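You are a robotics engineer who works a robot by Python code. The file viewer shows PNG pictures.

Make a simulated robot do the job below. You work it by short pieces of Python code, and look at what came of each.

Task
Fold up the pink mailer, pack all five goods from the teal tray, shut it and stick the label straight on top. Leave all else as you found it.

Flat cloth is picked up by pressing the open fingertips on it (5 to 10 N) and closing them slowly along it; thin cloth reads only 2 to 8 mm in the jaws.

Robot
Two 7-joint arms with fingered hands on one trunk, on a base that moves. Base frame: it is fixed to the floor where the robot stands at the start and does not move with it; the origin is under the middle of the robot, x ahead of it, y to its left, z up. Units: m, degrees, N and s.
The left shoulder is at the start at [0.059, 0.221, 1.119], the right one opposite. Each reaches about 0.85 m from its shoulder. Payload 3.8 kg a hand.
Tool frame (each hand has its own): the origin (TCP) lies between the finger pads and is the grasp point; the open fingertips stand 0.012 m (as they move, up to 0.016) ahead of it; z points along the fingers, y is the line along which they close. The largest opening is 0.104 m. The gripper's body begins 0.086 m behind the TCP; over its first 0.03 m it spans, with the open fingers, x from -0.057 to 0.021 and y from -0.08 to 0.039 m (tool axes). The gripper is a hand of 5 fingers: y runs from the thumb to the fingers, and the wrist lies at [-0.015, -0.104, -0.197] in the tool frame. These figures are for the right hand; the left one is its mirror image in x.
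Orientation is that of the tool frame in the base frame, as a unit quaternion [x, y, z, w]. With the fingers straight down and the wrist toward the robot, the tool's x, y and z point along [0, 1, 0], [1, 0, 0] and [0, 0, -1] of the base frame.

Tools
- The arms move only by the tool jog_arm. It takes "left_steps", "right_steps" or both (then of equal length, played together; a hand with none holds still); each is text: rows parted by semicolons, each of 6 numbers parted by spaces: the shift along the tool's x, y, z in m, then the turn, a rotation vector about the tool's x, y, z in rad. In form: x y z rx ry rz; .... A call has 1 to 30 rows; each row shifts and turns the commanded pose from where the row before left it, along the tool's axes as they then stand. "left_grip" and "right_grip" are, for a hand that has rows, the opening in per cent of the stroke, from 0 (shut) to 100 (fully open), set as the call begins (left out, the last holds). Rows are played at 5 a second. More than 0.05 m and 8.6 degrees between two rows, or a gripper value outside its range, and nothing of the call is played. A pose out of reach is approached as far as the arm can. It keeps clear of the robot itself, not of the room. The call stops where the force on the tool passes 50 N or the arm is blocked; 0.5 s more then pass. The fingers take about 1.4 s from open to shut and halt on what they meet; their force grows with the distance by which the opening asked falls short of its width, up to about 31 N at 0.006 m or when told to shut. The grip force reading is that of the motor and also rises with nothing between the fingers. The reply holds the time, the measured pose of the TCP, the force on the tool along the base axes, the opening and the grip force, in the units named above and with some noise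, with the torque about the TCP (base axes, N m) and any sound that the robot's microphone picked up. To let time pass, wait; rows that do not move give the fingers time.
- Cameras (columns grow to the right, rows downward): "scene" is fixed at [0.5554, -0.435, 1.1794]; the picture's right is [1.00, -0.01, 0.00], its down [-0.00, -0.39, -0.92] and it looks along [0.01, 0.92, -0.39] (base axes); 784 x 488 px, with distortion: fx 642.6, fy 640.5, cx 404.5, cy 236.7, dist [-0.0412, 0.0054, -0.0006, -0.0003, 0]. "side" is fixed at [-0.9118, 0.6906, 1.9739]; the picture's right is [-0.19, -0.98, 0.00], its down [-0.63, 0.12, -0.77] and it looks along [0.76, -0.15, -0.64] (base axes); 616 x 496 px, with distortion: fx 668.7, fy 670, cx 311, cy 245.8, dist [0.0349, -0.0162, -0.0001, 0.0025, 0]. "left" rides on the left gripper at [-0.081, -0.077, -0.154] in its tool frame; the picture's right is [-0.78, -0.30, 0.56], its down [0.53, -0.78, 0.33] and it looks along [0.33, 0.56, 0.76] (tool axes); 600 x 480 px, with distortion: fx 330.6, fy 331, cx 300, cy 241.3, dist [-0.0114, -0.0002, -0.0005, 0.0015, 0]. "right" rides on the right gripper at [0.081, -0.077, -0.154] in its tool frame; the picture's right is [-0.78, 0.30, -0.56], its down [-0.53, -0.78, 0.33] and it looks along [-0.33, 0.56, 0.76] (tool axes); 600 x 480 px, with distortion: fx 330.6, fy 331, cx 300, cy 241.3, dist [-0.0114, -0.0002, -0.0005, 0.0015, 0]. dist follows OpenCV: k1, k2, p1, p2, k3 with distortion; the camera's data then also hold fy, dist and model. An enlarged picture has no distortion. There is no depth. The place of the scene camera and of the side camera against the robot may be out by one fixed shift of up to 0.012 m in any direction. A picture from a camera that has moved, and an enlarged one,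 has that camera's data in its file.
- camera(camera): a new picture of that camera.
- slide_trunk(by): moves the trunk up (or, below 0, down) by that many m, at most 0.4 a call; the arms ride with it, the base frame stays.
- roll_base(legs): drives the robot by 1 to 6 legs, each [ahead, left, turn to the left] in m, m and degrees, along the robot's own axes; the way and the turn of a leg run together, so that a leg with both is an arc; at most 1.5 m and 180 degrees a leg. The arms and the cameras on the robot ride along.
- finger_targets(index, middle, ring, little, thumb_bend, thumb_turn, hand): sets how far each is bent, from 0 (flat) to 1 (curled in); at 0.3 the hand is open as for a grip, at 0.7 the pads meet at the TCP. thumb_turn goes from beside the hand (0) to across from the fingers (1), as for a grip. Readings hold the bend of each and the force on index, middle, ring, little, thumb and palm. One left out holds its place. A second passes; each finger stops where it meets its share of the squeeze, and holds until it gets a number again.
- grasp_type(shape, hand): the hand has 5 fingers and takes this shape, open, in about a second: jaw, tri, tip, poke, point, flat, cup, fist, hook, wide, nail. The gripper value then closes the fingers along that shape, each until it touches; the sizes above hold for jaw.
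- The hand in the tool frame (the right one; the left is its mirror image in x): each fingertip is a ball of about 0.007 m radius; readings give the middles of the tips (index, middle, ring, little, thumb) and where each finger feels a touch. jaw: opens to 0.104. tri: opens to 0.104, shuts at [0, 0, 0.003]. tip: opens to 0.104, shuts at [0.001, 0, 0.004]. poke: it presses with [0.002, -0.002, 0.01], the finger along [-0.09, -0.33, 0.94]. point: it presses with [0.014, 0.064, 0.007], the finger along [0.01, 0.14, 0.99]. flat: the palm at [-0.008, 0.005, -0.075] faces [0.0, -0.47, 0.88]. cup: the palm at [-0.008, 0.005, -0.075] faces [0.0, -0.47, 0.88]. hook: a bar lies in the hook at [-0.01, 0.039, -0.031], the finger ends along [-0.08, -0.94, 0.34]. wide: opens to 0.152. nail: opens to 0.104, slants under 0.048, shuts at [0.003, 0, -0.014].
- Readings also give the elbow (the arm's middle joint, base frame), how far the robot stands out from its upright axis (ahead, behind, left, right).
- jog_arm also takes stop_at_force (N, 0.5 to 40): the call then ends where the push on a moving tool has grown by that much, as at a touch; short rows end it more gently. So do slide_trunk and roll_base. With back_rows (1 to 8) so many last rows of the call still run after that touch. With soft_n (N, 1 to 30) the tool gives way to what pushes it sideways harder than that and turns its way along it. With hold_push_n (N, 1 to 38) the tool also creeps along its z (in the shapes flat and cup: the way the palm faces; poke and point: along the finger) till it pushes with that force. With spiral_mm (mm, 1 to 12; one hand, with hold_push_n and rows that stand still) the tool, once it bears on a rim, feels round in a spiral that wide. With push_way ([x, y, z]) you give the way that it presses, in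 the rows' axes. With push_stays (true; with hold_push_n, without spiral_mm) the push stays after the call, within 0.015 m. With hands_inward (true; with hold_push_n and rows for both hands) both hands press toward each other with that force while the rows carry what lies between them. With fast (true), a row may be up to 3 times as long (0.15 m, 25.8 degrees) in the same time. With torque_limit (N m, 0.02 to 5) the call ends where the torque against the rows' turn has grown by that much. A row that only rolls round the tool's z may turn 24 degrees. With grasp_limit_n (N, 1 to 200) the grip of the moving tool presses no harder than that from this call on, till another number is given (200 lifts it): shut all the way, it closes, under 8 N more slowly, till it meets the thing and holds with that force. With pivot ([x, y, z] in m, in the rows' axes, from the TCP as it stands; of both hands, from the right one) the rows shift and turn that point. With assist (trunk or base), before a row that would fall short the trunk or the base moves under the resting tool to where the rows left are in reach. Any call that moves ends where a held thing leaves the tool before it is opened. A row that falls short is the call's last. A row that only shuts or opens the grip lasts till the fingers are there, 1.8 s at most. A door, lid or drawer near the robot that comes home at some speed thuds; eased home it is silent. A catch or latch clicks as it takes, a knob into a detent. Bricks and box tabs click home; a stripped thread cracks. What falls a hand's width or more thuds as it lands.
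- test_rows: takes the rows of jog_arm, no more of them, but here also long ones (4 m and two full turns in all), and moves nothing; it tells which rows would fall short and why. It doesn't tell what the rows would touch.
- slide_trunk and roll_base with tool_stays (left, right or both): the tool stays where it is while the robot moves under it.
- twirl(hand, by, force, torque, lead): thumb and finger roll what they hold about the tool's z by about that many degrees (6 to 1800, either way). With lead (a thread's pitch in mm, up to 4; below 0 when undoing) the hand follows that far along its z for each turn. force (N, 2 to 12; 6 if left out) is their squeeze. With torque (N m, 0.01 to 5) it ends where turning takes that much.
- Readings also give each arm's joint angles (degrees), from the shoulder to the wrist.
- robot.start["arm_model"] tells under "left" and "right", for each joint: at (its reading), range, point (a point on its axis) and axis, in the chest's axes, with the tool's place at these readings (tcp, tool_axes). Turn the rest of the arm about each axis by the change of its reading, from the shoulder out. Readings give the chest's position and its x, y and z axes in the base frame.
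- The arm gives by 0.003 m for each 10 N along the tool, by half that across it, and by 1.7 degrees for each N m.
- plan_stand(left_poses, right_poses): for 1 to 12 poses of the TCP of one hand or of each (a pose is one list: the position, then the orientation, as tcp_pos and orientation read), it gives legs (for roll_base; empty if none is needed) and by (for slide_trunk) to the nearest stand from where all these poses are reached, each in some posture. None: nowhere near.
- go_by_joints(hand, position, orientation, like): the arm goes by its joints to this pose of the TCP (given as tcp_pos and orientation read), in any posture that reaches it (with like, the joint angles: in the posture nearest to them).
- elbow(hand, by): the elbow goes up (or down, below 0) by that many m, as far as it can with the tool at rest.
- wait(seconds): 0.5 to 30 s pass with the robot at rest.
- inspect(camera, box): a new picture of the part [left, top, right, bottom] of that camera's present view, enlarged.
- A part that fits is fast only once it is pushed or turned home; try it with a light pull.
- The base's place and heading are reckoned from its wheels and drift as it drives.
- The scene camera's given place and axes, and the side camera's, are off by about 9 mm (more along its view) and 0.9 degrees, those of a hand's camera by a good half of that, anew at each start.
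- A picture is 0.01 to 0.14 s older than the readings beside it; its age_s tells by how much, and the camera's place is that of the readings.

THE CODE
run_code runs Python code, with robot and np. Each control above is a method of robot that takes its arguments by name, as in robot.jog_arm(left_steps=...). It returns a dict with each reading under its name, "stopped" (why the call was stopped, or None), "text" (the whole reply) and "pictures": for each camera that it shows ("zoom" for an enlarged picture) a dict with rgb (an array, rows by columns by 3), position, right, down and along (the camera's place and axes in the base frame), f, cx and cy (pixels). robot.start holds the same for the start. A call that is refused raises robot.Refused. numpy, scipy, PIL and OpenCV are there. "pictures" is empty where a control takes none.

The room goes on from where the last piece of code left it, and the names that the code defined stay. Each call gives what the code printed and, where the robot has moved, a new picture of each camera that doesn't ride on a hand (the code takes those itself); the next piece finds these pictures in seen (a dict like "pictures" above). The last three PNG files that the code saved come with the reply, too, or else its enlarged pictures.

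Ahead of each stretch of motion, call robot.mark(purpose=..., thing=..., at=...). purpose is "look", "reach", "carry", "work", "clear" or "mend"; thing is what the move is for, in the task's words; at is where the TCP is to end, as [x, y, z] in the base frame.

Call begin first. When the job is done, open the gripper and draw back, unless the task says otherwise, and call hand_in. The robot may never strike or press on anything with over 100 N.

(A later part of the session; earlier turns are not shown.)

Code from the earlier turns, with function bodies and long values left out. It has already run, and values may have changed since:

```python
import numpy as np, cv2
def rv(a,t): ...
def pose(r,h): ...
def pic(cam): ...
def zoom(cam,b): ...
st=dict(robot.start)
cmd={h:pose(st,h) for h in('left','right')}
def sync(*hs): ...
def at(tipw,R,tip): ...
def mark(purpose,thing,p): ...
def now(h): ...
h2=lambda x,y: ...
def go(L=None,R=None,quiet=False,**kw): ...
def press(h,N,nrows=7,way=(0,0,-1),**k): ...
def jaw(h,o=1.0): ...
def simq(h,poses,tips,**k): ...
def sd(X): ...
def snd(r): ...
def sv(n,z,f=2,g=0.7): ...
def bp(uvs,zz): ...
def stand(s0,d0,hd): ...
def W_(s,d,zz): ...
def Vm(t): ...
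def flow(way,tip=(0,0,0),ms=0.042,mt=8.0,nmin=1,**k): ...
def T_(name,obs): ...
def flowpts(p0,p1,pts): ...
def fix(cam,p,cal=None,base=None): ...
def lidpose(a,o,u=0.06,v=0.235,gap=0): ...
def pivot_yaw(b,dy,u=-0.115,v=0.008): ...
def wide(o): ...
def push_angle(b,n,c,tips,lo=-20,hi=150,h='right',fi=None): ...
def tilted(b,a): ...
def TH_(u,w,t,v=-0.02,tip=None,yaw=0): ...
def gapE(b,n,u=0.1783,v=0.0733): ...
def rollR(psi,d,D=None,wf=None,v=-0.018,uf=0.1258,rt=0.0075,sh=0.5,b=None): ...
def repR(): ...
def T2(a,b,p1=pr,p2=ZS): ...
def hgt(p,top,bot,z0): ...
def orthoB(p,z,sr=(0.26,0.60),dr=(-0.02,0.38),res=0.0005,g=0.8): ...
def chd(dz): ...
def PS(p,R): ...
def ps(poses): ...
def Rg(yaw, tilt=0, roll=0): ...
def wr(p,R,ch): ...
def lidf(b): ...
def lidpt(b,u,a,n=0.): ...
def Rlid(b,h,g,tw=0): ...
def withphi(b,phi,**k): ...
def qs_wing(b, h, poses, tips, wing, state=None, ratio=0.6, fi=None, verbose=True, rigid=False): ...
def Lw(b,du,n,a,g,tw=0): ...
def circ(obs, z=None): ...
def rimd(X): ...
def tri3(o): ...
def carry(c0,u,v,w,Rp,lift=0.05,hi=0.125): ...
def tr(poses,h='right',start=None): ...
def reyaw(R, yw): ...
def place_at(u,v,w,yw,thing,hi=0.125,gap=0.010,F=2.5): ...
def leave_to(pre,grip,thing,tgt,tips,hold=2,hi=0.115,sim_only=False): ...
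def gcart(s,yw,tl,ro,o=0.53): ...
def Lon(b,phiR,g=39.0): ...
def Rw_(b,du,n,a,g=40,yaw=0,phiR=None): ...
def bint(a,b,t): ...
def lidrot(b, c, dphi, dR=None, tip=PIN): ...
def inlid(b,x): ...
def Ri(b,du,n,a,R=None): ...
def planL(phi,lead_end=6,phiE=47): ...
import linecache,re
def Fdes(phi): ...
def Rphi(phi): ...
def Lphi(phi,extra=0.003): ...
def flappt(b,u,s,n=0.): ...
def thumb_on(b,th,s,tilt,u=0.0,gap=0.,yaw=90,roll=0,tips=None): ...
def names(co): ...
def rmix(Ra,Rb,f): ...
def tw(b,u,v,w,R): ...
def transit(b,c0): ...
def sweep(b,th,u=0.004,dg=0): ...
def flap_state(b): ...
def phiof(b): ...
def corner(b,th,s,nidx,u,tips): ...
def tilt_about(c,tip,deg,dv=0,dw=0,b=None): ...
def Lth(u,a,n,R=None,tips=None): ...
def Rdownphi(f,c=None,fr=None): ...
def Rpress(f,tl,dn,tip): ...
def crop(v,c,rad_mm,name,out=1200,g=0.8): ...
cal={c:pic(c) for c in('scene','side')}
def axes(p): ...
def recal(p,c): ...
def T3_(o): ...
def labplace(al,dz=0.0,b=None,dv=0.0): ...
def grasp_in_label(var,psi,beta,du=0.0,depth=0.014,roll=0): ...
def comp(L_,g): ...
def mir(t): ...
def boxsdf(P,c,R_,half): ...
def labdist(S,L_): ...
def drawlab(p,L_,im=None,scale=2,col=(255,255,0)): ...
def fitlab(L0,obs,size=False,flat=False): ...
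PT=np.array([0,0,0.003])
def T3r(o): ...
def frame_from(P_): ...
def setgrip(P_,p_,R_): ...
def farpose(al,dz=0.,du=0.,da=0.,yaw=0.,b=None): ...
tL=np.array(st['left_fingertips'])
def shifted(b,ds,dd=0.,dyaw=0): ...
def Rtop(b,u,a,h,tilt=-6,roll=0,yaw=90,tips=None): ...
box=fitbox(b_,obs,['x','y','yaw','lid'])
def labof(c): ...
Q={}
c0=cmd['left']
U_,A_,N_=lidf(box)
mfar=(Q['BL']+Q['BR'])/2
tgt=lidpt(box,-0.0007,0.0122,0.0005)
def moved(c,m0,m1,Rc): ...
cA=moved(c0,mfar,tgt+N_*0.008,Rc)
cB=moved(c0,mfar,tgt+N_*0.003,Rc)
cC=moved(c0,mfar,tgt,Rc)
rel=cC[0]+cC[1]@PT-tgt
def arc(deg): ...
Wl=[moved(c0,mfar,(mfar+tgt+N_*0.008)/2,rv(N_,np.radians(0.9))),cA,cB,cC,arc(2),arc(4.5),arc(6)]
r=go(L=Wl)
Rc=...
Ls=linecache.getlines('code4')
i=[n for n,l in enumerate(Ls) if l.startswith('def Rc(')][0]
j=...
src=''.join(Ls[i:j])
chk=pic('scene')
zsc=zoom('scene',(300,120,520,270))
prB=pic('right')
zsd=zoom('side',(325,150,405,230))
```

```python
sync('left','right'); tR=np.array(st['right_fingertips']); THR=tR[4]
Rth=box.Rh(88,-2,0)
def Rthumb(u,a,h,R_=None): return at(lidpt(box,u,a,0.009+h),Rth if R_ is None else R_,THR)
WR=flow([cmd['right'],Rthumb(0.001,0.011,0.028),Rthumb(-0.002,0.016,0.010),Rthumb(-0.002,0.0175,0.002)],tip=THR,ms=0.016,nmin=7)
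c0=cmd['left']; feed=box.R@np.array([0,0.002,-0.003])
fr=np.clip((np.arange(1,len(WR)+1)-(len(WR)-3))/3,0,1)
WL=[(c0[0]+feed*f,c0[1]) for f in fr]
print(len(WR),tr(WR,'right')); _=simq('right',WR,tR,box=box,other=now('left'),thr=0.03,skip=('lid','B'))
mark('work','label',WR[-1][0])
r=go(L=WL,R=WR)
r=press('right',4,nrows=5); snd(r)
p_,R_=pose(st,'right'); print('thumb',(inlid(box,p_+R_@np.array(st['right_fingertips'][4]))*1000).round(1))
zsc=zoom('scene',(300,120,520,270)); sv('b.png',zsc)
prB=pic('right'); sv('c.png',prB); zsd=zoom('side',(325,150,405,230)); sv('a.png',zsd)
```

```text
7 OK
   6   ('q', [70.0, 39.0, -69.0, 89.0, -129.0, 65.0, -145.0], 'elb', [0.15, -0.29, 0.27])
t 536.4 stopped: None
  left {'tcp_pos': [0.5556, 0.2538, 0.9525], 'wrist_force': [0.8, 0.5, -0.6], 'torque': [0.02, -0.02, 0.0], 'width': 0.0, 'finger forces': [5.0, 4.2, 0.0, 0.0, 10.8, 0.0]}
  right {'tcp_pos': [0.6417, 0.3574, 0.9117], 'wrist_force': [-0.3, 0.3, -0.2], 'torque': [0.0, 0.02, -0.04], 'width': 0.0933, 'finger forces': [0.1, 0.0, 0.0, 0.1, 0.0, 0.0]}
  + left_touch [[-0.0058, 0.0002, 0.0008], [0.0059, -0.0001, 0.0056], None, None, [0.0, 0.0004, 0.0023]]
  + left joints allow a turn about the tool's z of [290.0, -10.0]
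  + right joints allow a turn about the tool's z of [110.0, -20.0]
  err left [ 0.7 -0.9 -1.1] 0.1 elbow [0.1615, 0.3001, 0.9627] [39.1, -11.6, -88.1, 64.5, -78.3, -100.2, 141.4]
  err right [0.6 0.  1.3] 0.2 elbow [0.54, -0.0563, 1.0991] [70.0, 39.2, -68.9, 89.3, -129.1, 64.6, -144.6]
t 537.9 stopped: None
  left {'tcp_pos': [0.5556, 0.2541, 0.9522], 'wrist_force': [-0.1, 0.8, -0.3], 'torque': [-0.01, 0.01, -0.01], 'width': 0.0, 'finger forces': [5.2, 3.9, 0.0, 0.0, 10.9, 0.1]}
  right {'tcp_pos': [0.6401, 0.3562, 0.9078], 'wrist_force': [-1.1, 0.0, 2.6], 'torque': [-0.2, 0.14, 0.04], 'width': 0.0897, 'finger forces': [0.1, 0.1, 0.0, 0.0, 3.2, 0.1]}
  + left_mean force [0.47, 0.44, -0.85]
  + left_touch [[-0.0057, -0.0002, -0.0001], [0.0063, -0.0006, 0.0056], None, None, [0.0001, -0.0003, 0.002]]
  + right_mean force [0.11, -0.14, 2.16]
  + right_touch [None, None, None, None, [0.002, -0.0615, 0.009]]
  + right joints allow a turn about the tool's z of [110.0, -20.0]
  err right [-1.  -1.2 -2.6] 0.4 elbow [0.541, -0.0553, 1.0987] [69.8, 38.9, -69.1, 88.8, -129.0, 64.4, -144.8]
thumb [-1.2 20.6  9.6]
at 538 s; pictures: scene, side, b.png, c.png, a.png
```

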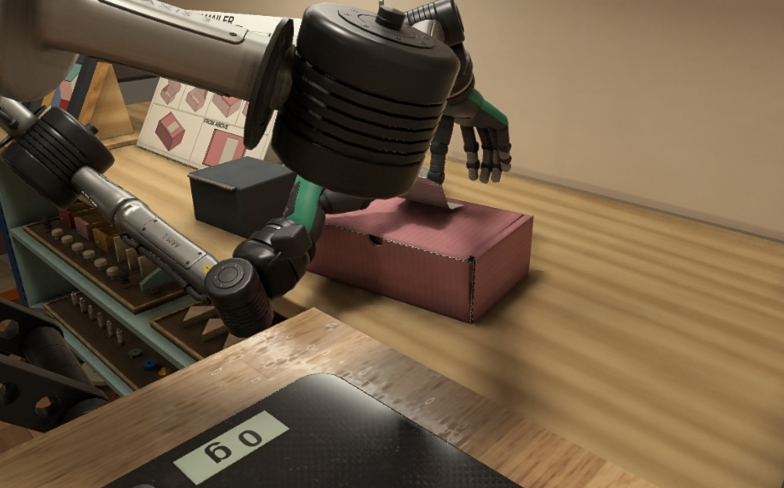

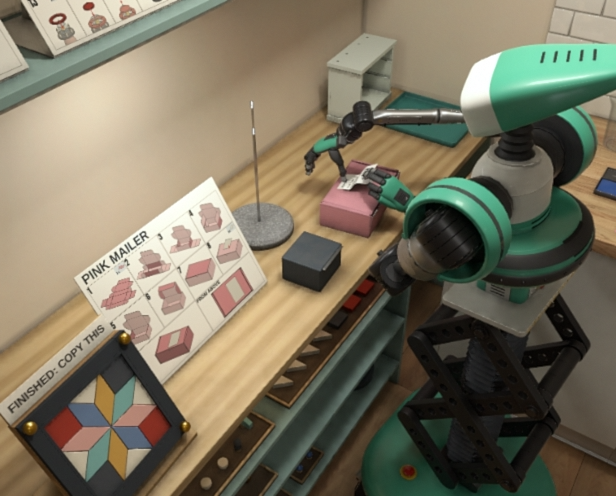

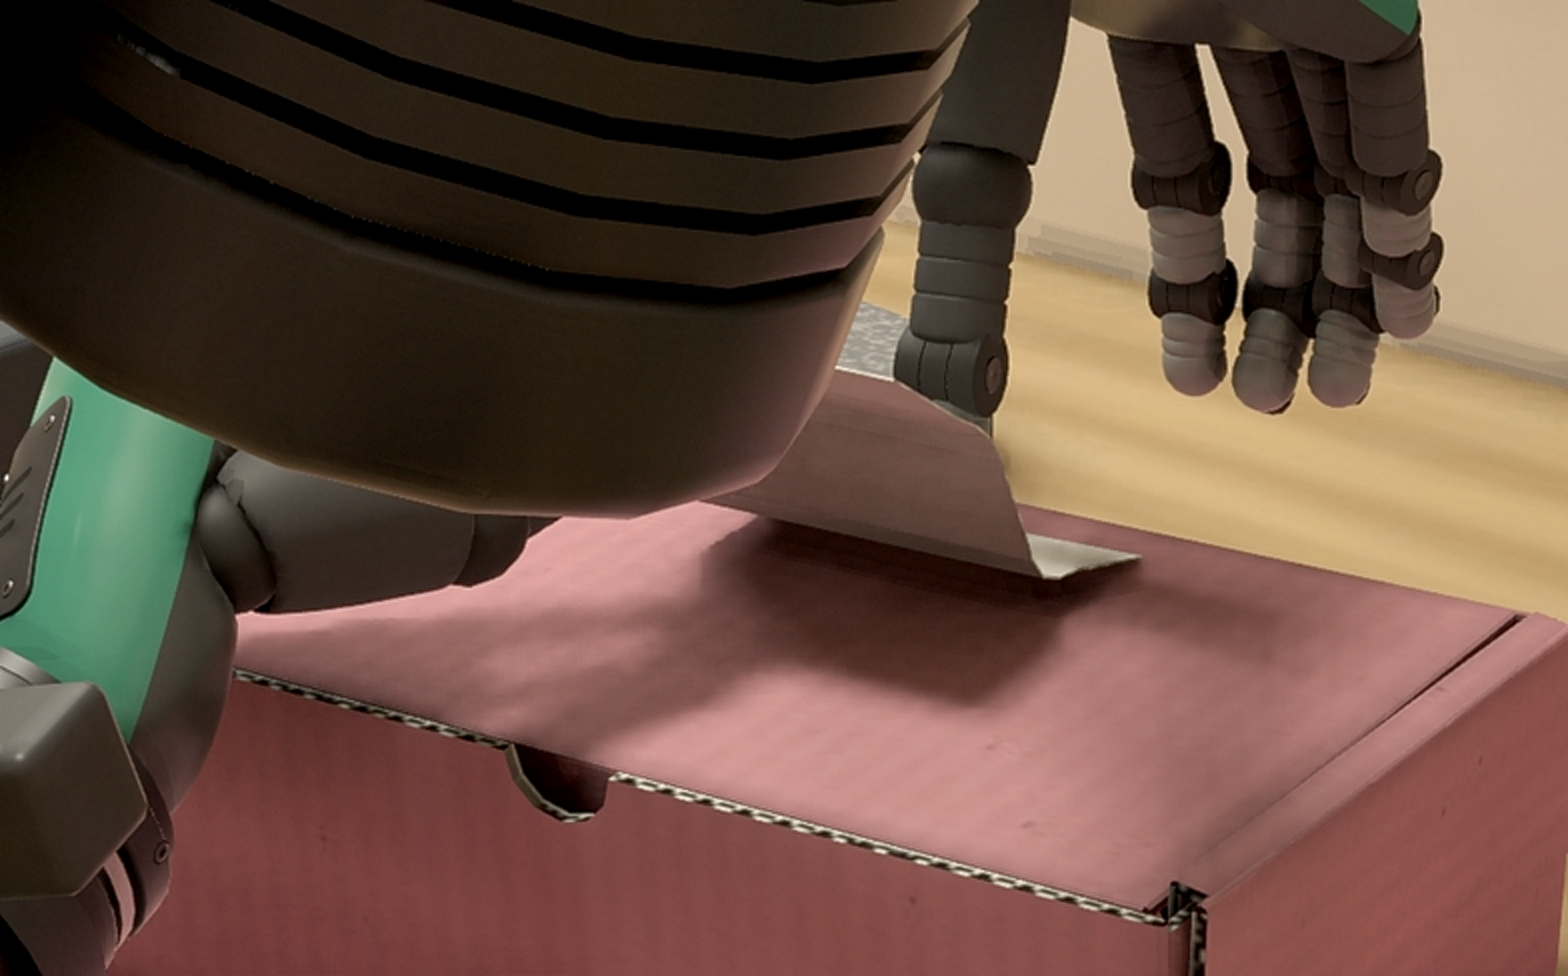

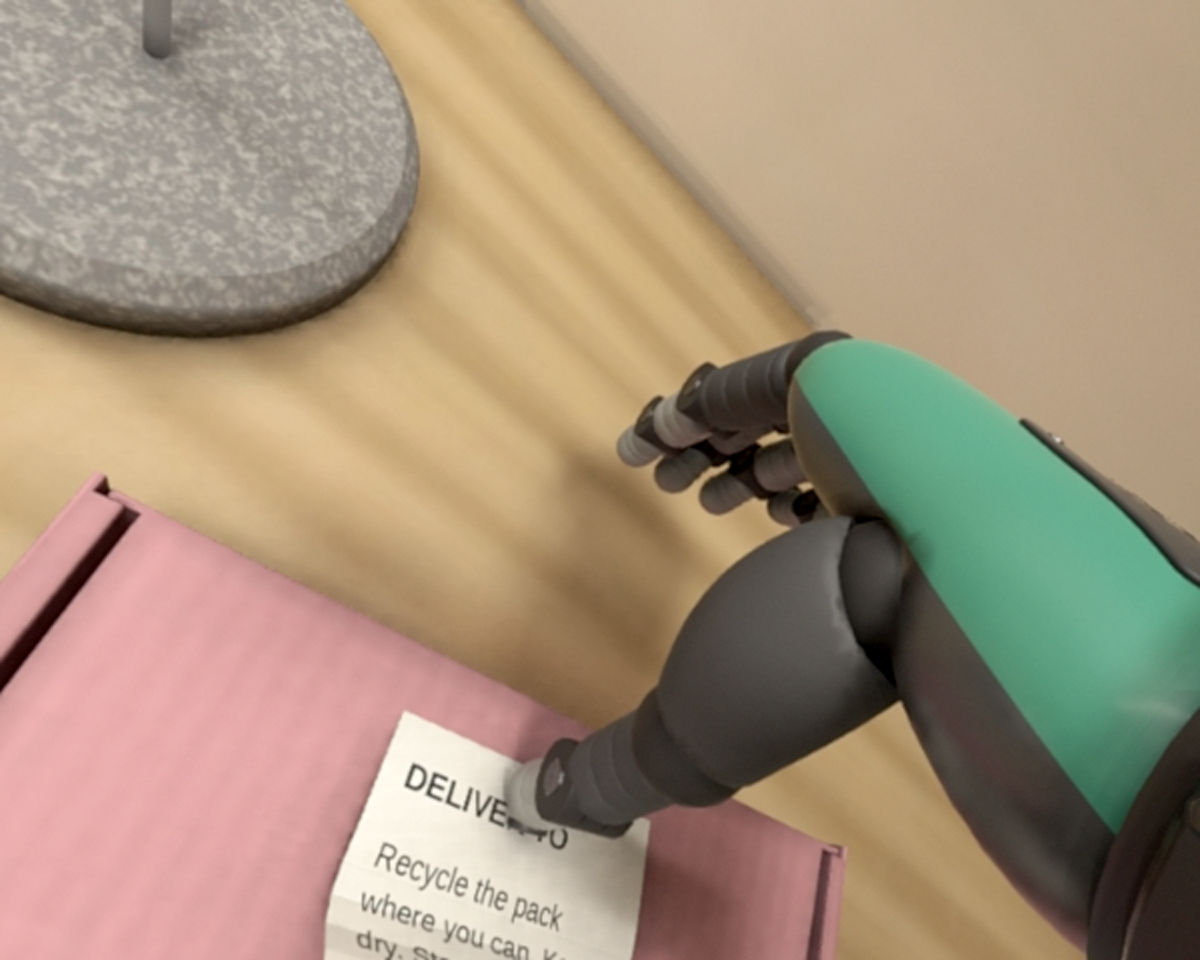

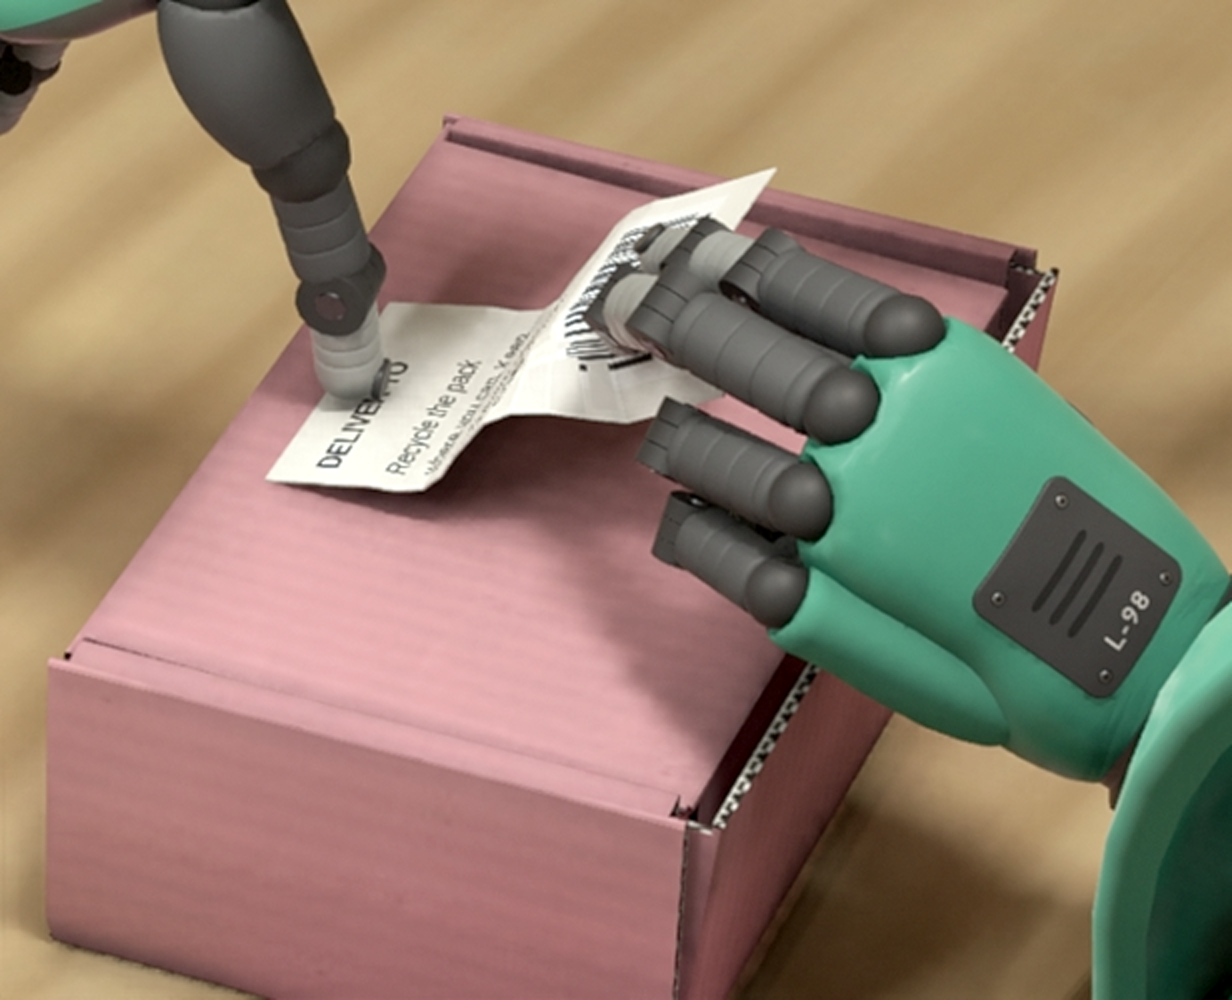

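```python
import inspect as _ins
z1=zoom('side',(325,150,405,230)); sv('a.png',z1,1)
z2=zoom('scene',(300,120,520,270)); sv('b.png',z2,1)
z3=pic('right'); sv('c.png',z3,2)
print(st['left_opening'] if 'left_opening' in st else None, [k for k in st.keys()])
for h in ('left','right'):
    print(h,{k:v for k,v in st.items() if k.startswith(h)})
```

```text
None ['stopped', 'text', 't', 'left_tcp_pos', 'left_orientation', 'left_wrist_force', 'left_torque', 'left_width', 'left_grip_force', 'left_shape', 'left_bend', 'left_finger forces', 'left_fingertips', 'left_joint angles', 'left_elbow', 'right_tcp_pos', 'right_orientation', 'right_wrist_force', 'right_torque', 'right_width', 'right_grip_force', 'right_shape', 'right_bend', 'right_finger forces', 'right_fingertips', 'right_joint angles', 'right_elbow', 'trunk travel left (down, up)', 'robot x, y, heading', 'stands out', 'chest position', 'chest axes', 'pictures', 'arm_model', 'left_mean force', 'right_mean force', "left joints allow a turn about the tool's z of", "right joints allow a turn about the tool's z of", 'left_touch', 'right_touch', 'left_still pressing with', 'heard', 'stopped in row 4 (right hand)', 'stopped in row 3 (right hand)', 'stopped in row 5 (right hand)', 'right_still pressing with']
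left {'left_tcp_pos': [0.5556, 0.2541, 0.9522], 'left_orientation': [0.125, 0.723, 0.44, 0.518], 'left_wrist_force': [-0.1, 0.8, -0.3], 'left_torque': [-0.01, 0.01, -0.01], 'left_width': 0.0, 'left_grip_force': 12.1, 'left_shape': 'tri', 'left_bend': [0.71, 0.71, 1.0, 1.0, 0.7, 1.0], 'left_finger forces': [5.2, 3.9, 0.0, 0.0, 10.9, 0.1], 'left_fingertips': [[-0.0087, 0.003, 0.0045], [0.0092, 0.0041, 0.0033], [0.025, -0.0043, -0.0663], [0.0373, -0.006, -0.07], [0.0002, -0.0039, 0.0027]], 'left_joint angles': [39.1, -11.6, -88.1, 64.5, -78.3, -100.1, 141.4], 'left_elbow': [0.1615, 0.3001, 0.9627], 'left_mean force': [0.47, 0.44, -0.85], "left joints allow a turn about the tool's z of": [290.0, -10.0], 'left_touch': [[-0.0057, -0.0002, -0.0001], [0.0063, -0.0006, 0.0056], None, None, [0.0001, -0.0003, 0.002]], 'left_still pressing with': 22}
right {'right_tcp_pos': [0.6401, 0.3562, 0.9078], 'right_orientation': [0.31, 0.951, -0.02, -0.005], 'right_wrist_force': [-1.1, 0.0, 2.6], 'right_torque': [-0.2, 0.14, 0.04], 'right_width': 0.0897, 'right_grip_force': 0.0, 'right_shape': 'jaw', 'right_bend': [0.35, 0.35, 0.35, 0.36, 0.36, 0.98], 'right_finger forces': [0.1, 0.1, 0.0, 0.0, 3.2, 0.1], 'right_fingertips': [[0.0054, 0.0517, 0.0037], [-0.0101, 0.0523, 0.0046], [-0.0289, 0.0533, 0.0015], [-0.042, 0.0523, -0.0157], [-0.0008, -0.0557, 0.002]], 'right_joint angles': [69.8, 38.9, -69.1, 88.8, -129.0, 64.4, -144.8], 'right_elbow': [0.541, -0.0553, 1.0987], 'right_mean force': [0.11, -0.14, 2.16], "right joints allow a turn about the tool's z of": [110.0, -20.0], 'right_touch': [None, None, None, None, [0.002, -0.0615, 0.009]], 'right_still pressing with': 24}
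at 538 s; pictures: a.png, b.png, c.png
```

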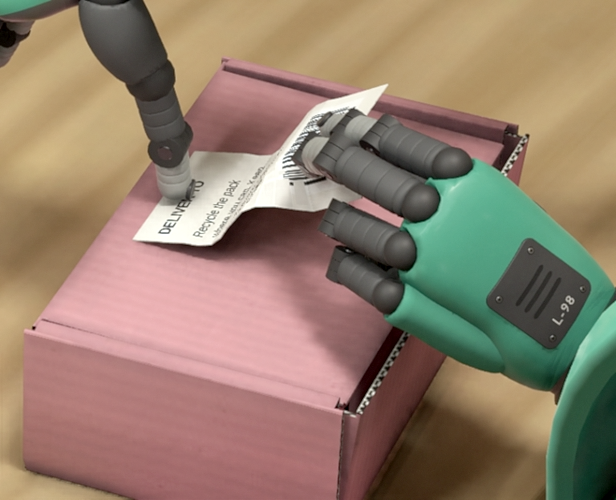

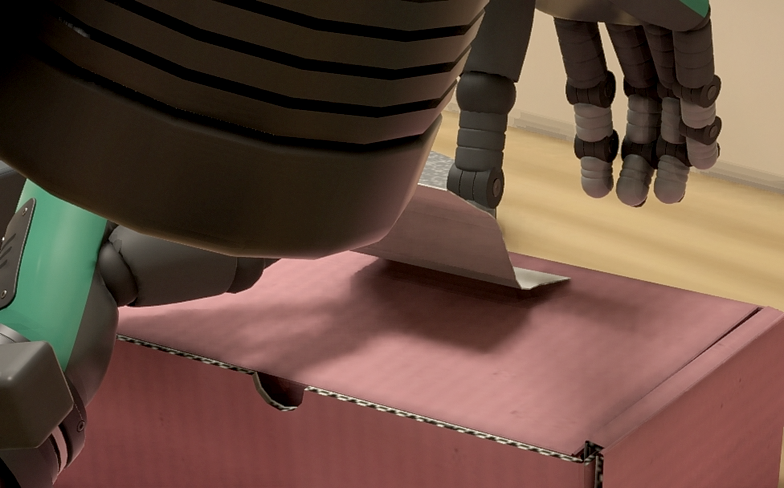

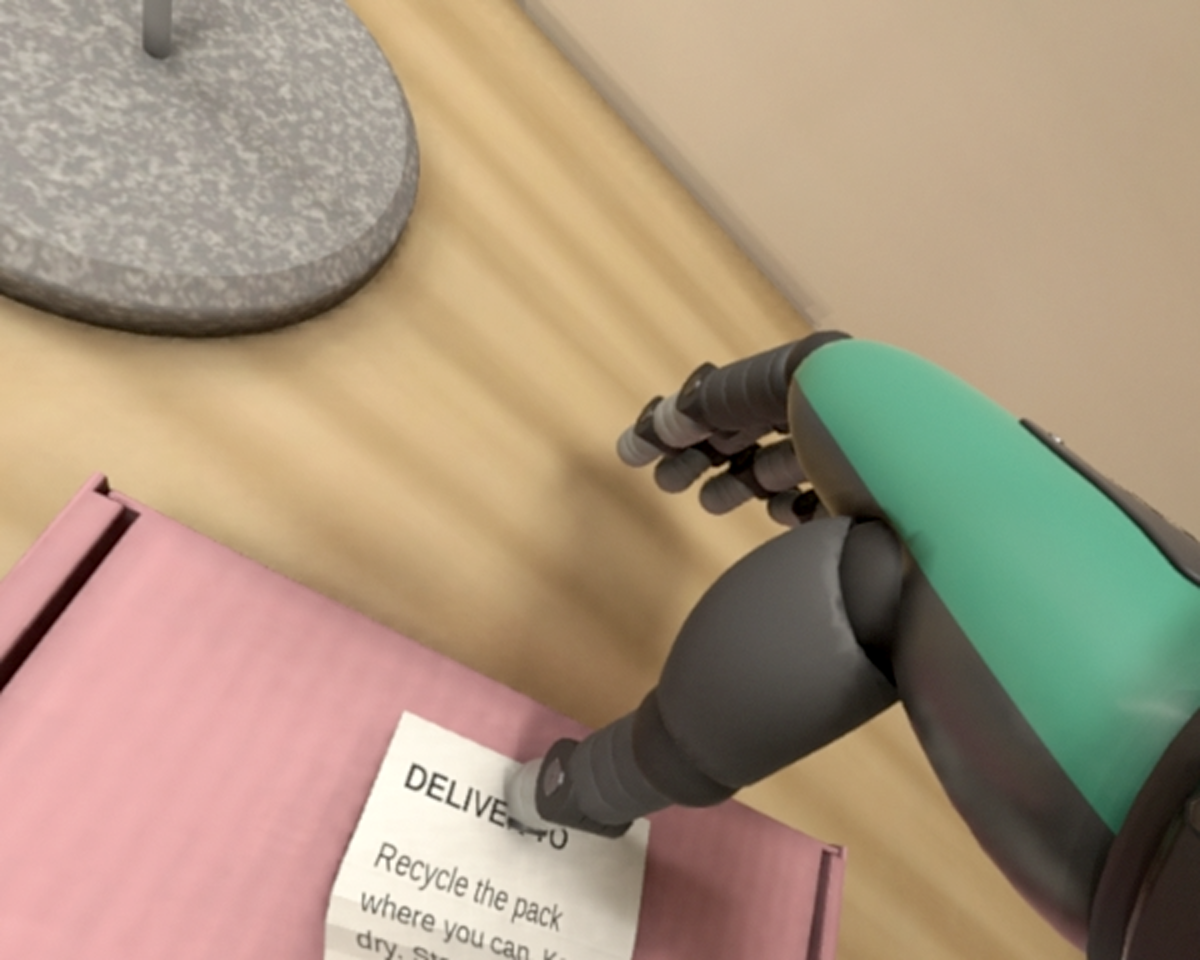

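```python
z4=pic('left'); sv('a.png',z4,2)
pL,RL=cmd['left']
print('tool axes in box', (box.R.T@RL).round(2) if not callable(box.R) else None)
print('TCP lid', inlid(box,pL)*1000)
import types
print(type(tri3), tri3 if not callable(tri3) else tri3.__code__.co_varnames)
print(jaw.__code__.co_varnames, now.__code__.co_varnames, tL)
print('sd', sd(pL))
```

```text
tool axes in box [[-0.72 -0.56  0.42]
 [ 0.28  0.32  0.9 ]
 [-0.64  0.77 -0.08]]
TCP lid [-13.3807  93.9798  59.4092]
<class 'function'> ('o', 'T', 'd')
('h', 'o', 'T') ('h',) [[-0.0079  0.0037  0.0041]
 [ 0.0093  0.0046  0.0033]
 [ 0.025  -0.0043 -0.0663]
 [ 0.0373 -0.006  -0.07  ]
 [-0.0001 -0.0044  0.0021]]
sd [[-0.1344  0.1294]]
at 538 s; pictures: a.png
```

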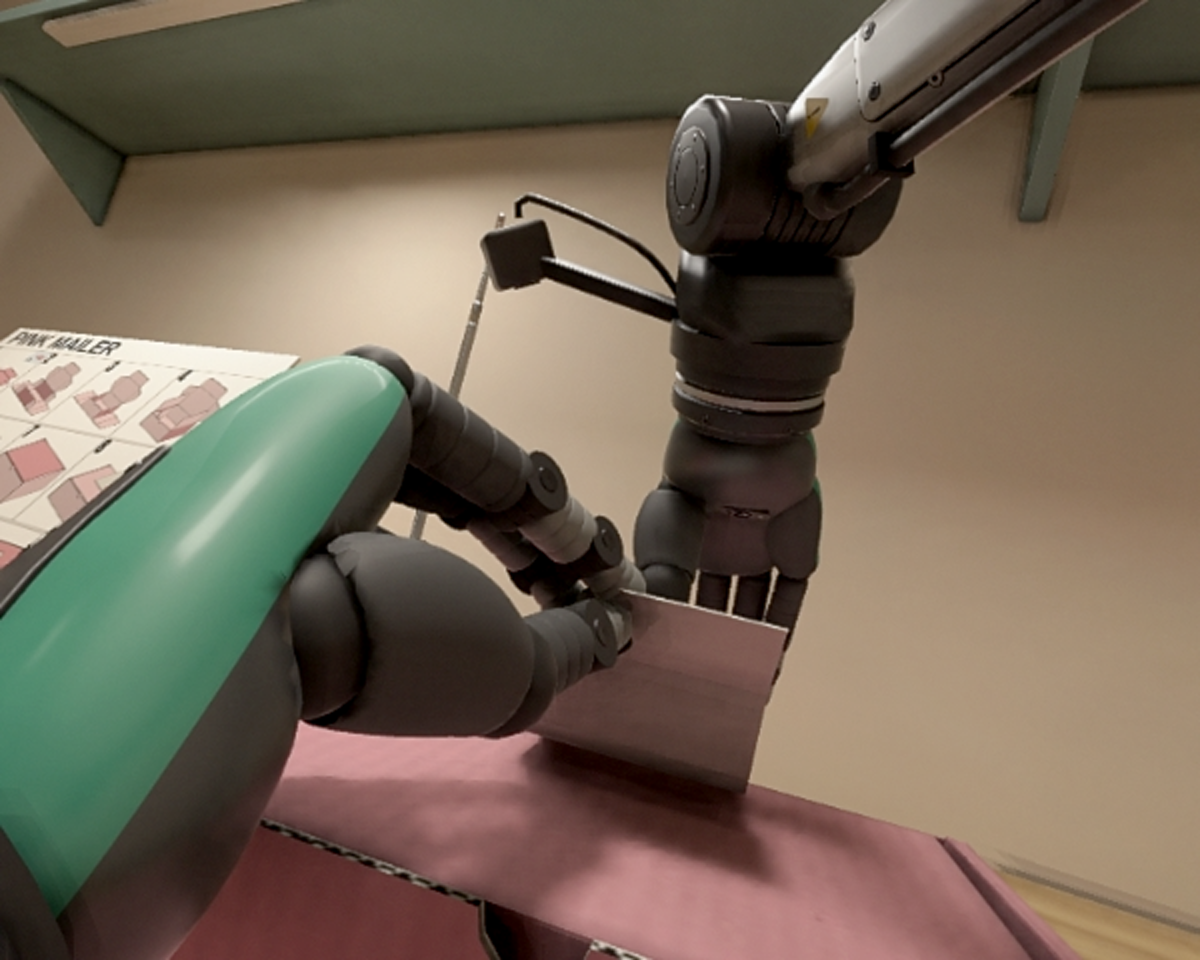

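```python
pL,RL=cmd['left']
zt=RL[:,2]
tL20=mir(tri3(0.2)) if False else None
try:
    print(tri3(0.2)); print(mir(tri3(0.2)))
except Exception as e: print('err',e)
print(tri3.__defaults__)
for dz in (0.06,):
  for tgt in [(-0.10,-0.12,0.19),(-0.12,-0.12,0.20),(-0.14,-0.10,0.20),(-0.08,-0.14,0.20),(-0.16,-0.09,0.18)]:
    way=[cmd['left'],(pL-zt*dz,RL),(box.P(*tgt),RL)]
    W=flow(way,ms=0.02)
    print(tgt,len(W),tr(W,'left'), 'wrist sd',sd(W[-1][0]+RL@np.array([0.015,-0.104,-0.197])).round(3), (W[-1][0]+RL@np.array([0.015,-0.104,-0.197])).round(3))
    o,q=simq('left',W,mir(tri3(0.2)),box=box,other=now('right'),thr=0.012)
```

```text
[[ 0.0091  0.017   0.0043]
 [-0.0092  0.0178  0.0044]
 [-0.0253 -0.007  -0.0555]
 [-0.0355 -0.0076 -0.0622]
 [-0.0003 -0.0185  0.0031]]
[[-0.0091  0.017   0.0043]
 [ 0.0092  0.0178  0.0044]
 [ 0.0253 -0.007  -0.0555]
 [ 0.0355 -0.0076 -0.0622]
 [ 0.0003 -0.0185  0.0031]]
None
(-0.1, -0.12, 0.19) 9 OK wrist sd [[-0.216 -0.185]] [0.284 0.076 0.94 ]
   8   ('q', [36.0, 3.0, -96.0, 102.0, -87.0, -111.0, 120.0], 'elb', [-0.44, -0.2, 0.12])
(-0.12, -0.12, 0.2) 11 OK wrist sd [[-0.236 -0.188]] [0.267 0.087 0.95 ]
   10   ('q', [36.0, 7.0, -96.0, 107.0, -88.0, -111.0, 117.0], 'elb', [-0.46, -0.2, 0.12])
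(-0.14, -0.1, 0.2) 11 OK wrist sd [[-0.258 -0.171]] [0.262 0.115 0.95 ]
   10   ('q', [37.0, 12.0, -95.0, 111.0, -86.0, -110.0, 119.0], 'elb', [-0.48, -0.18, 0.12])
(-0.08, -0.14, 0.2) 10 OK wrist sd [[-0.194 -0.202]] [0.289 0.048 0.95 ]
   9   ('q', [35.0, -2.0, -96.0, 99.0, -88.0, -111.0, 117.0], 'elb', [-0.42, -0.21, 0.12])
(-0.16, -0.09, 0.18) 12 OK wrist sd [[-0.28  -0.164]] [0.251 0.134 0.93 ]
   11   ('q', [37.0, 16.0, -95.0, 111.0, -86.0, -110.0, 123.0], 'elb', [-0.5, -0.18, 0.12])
at 538 s; pictures: scene, side
```

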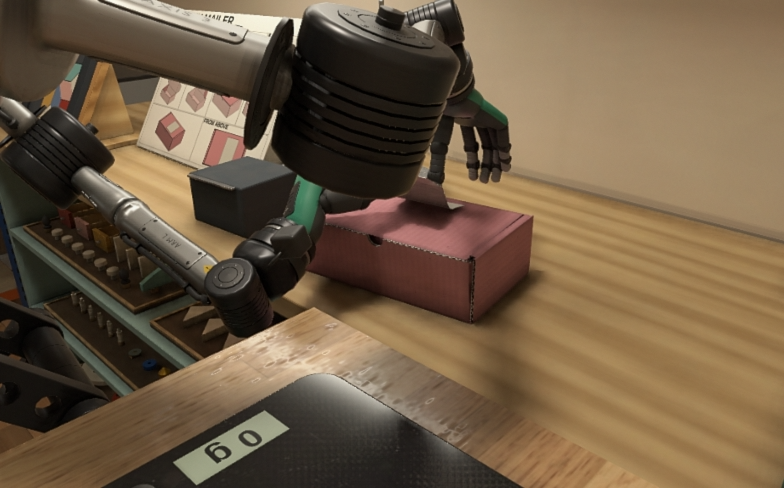

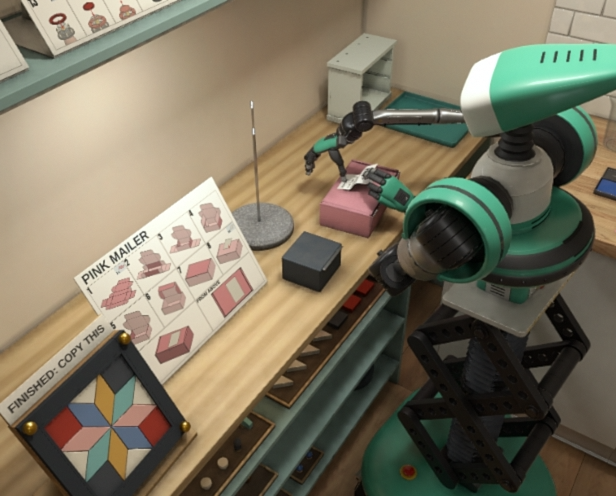

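```python
z1=zoom('side',(140,230,280,370)); sv('a.png',z1,2,1.0)
```

```text
at 538 s; pictures: a.png
```

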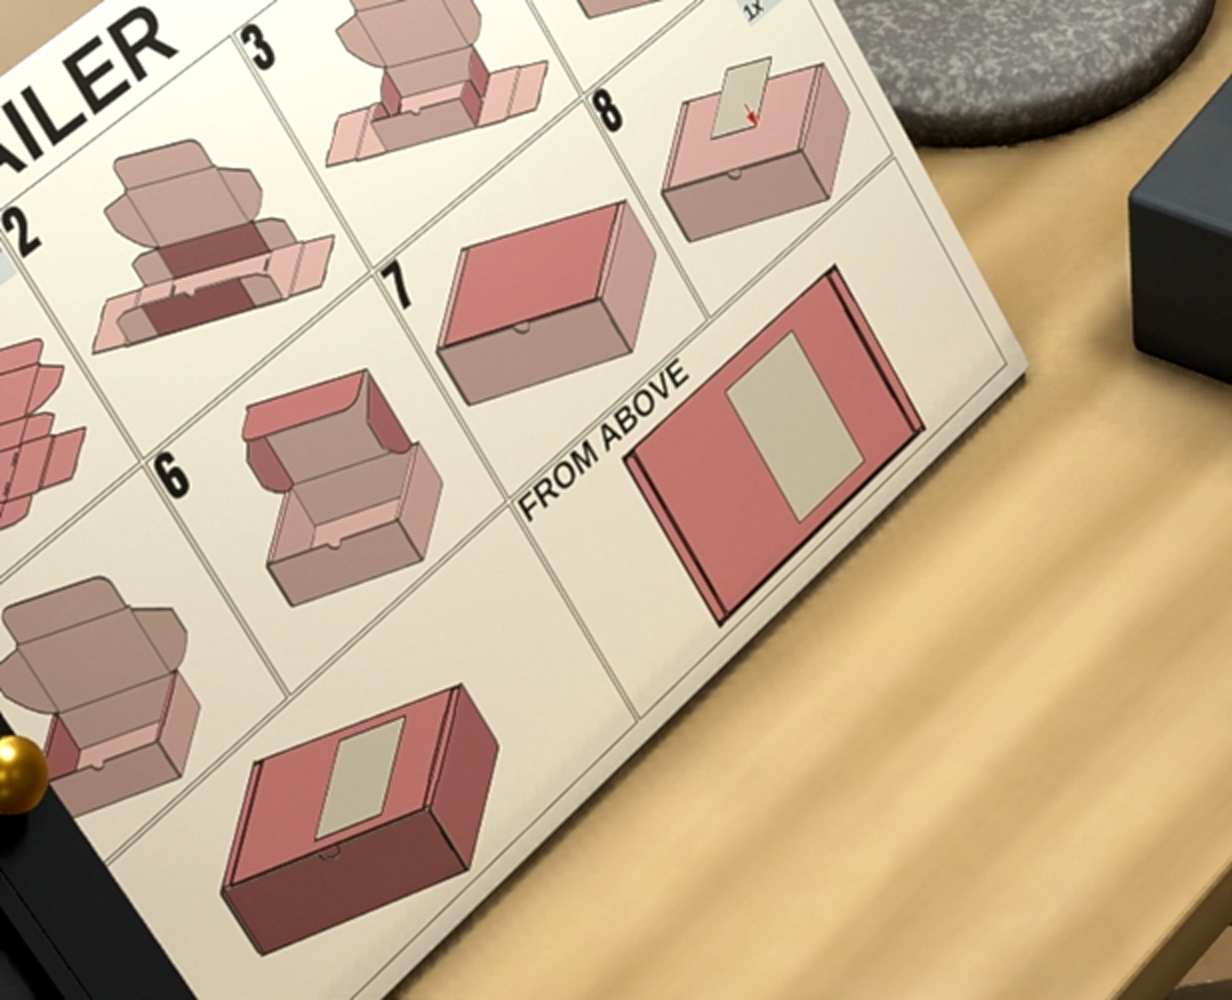

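```python
pL,RL=cmd['left']; zt=RL[:,2]
Lrest=box.P(-0.12,-0.12,0.20)
mark('clear','label',Lrest)
W=[cmd['left']]*2+[(pL-zt*s,RL) for s in (0.003,0.009,0.018,0.028,0.038)]
r=go(L=W,left_grip=20)
z1=zoom('side',(325,150,405,230)); sv('a.png',z1,1)
z2=zoom('scene',(300,120,520,270)); sv('b.png',z2,1)
z3=pic('left'); sv('c.png',z3,2)
```

```text
t 540.8 stopped: None
  left {'tcp_pos': [0.523, 0.2351, 0.9543], 'wrist_force': [0.6, 0.0, -0.6], 'torque': [0.01, -0.02, 0.0], 'width': 0.0203, 'finger forces': [0.0, 0.1, 0.0, 0.1, 0.4, 0.1]}
  right {'tcp_pos': [0.6401, 0.3572, 0.906], 'wrist_force': [0.3, 0.0, -0.9], 'torque': [-0.03, 0.01, 0.01], 'width': 0.0921, 'finger forces': [0.0, 0.0, 0.1, 0.1, 0.0, 0.0]}
  + left_touch [None, None, None, None, [-0.0019, -0.013, 0.0072]]
  + left joints allow a turn about the tool's z of [270.0, -10.0]
  err left [ 0.7 -0.3 -2.2] 0.1 elbow [0.136, 0.2998, 0.9502] [34.7, -8.7, -88.6, 72.1, -83.1, -102.1, 136.8]
at 541 s; pictures: scene, side, a.png, b.png, c.png
```

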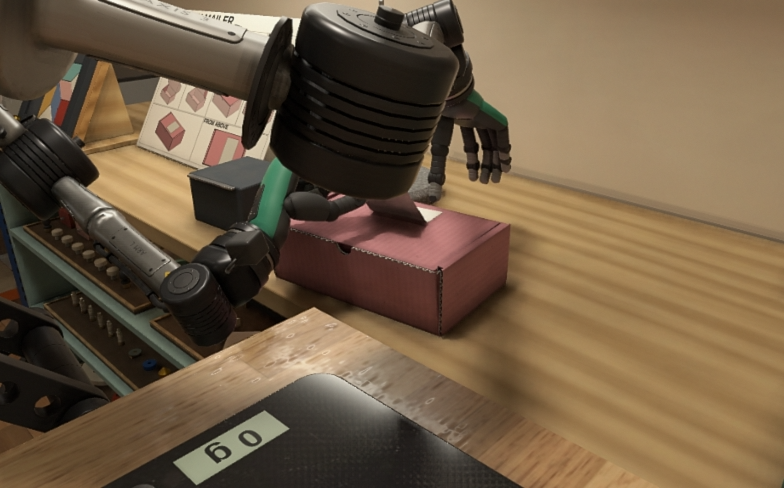

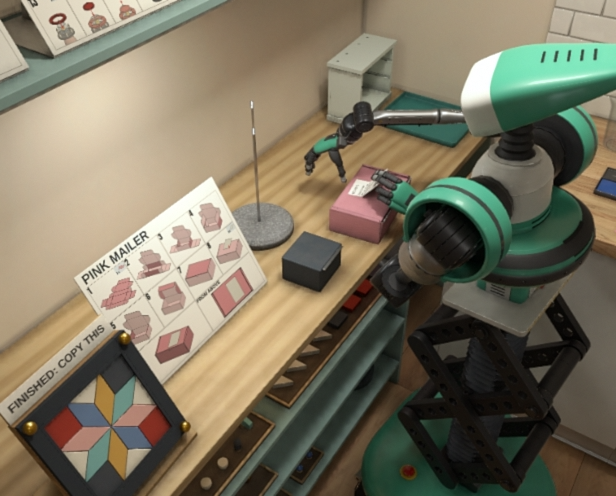

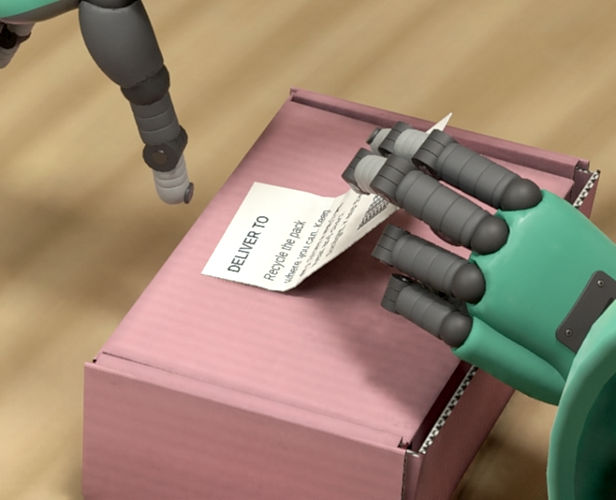

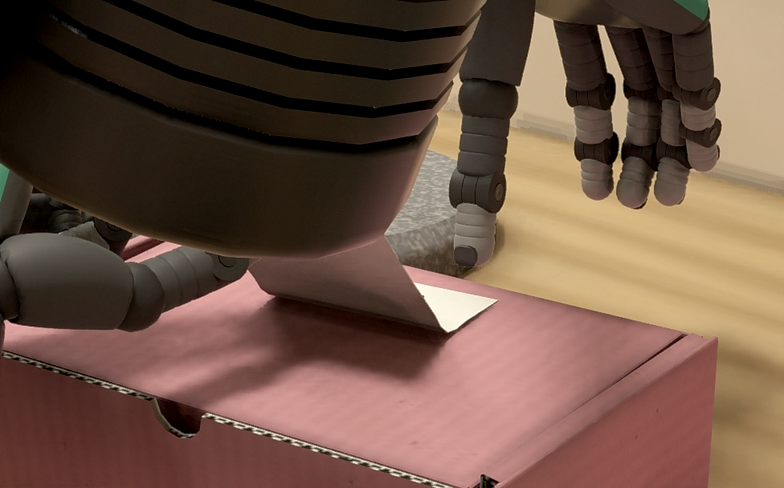

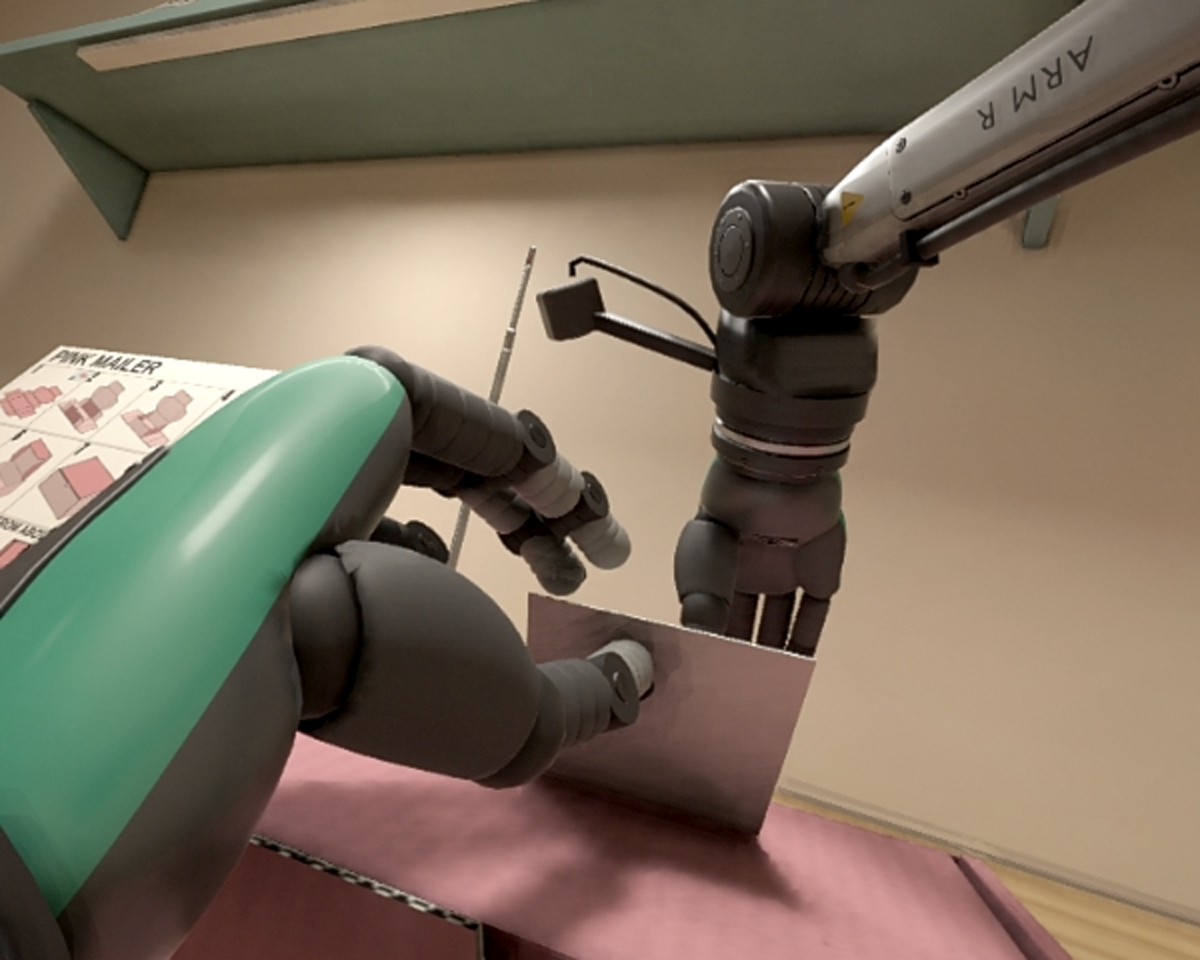

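```python
import types
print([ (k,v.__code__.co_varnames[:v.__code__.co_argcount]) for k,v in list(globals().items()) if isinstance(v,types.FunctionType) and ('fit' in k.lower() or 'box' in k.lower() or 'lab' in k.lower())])
print(type(box), {k:(v if not hasattr(v,'shape') else v.round(4).tolist()) for k,v in vars(box).items()})
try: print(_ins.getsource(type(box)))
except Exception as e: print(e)
zS=zoom('side',(320,155,420,250)); sv('a.png',zS,2)
zC=zoom('scene',(260,170,530,345)); sv('b.png',zC,2)
zR=pic('right'); sv('c.png',zR,2)
```

```text
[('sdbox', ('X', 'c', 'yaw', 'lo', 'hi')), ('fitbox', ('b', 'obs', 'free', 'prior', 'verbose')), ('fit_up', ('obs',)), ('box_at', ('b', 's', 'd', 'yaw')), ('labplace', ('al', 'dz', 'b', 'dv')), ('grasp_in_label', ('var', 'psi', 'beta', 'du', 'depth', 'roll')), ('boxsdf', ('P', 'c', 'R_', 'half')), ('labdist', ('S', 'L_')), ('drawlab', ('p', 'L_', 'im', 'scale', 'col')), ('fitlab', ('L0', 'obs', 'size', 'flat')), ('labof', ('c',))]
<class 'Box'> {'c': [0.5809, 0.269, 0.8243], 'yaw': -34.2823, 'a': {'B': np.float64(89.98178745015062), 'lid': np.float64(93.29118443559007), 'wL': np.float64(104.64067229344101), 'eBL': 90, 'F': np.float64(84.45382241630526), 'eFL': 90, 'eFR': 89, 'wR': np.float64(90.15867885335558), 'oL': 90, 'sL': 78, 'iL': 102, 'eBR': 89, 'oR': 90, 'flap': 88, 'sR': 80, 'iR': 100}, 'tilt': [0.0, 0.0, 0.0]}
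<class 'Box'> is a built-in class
at 541 s; pictures: a.png, b.png, c.png
```

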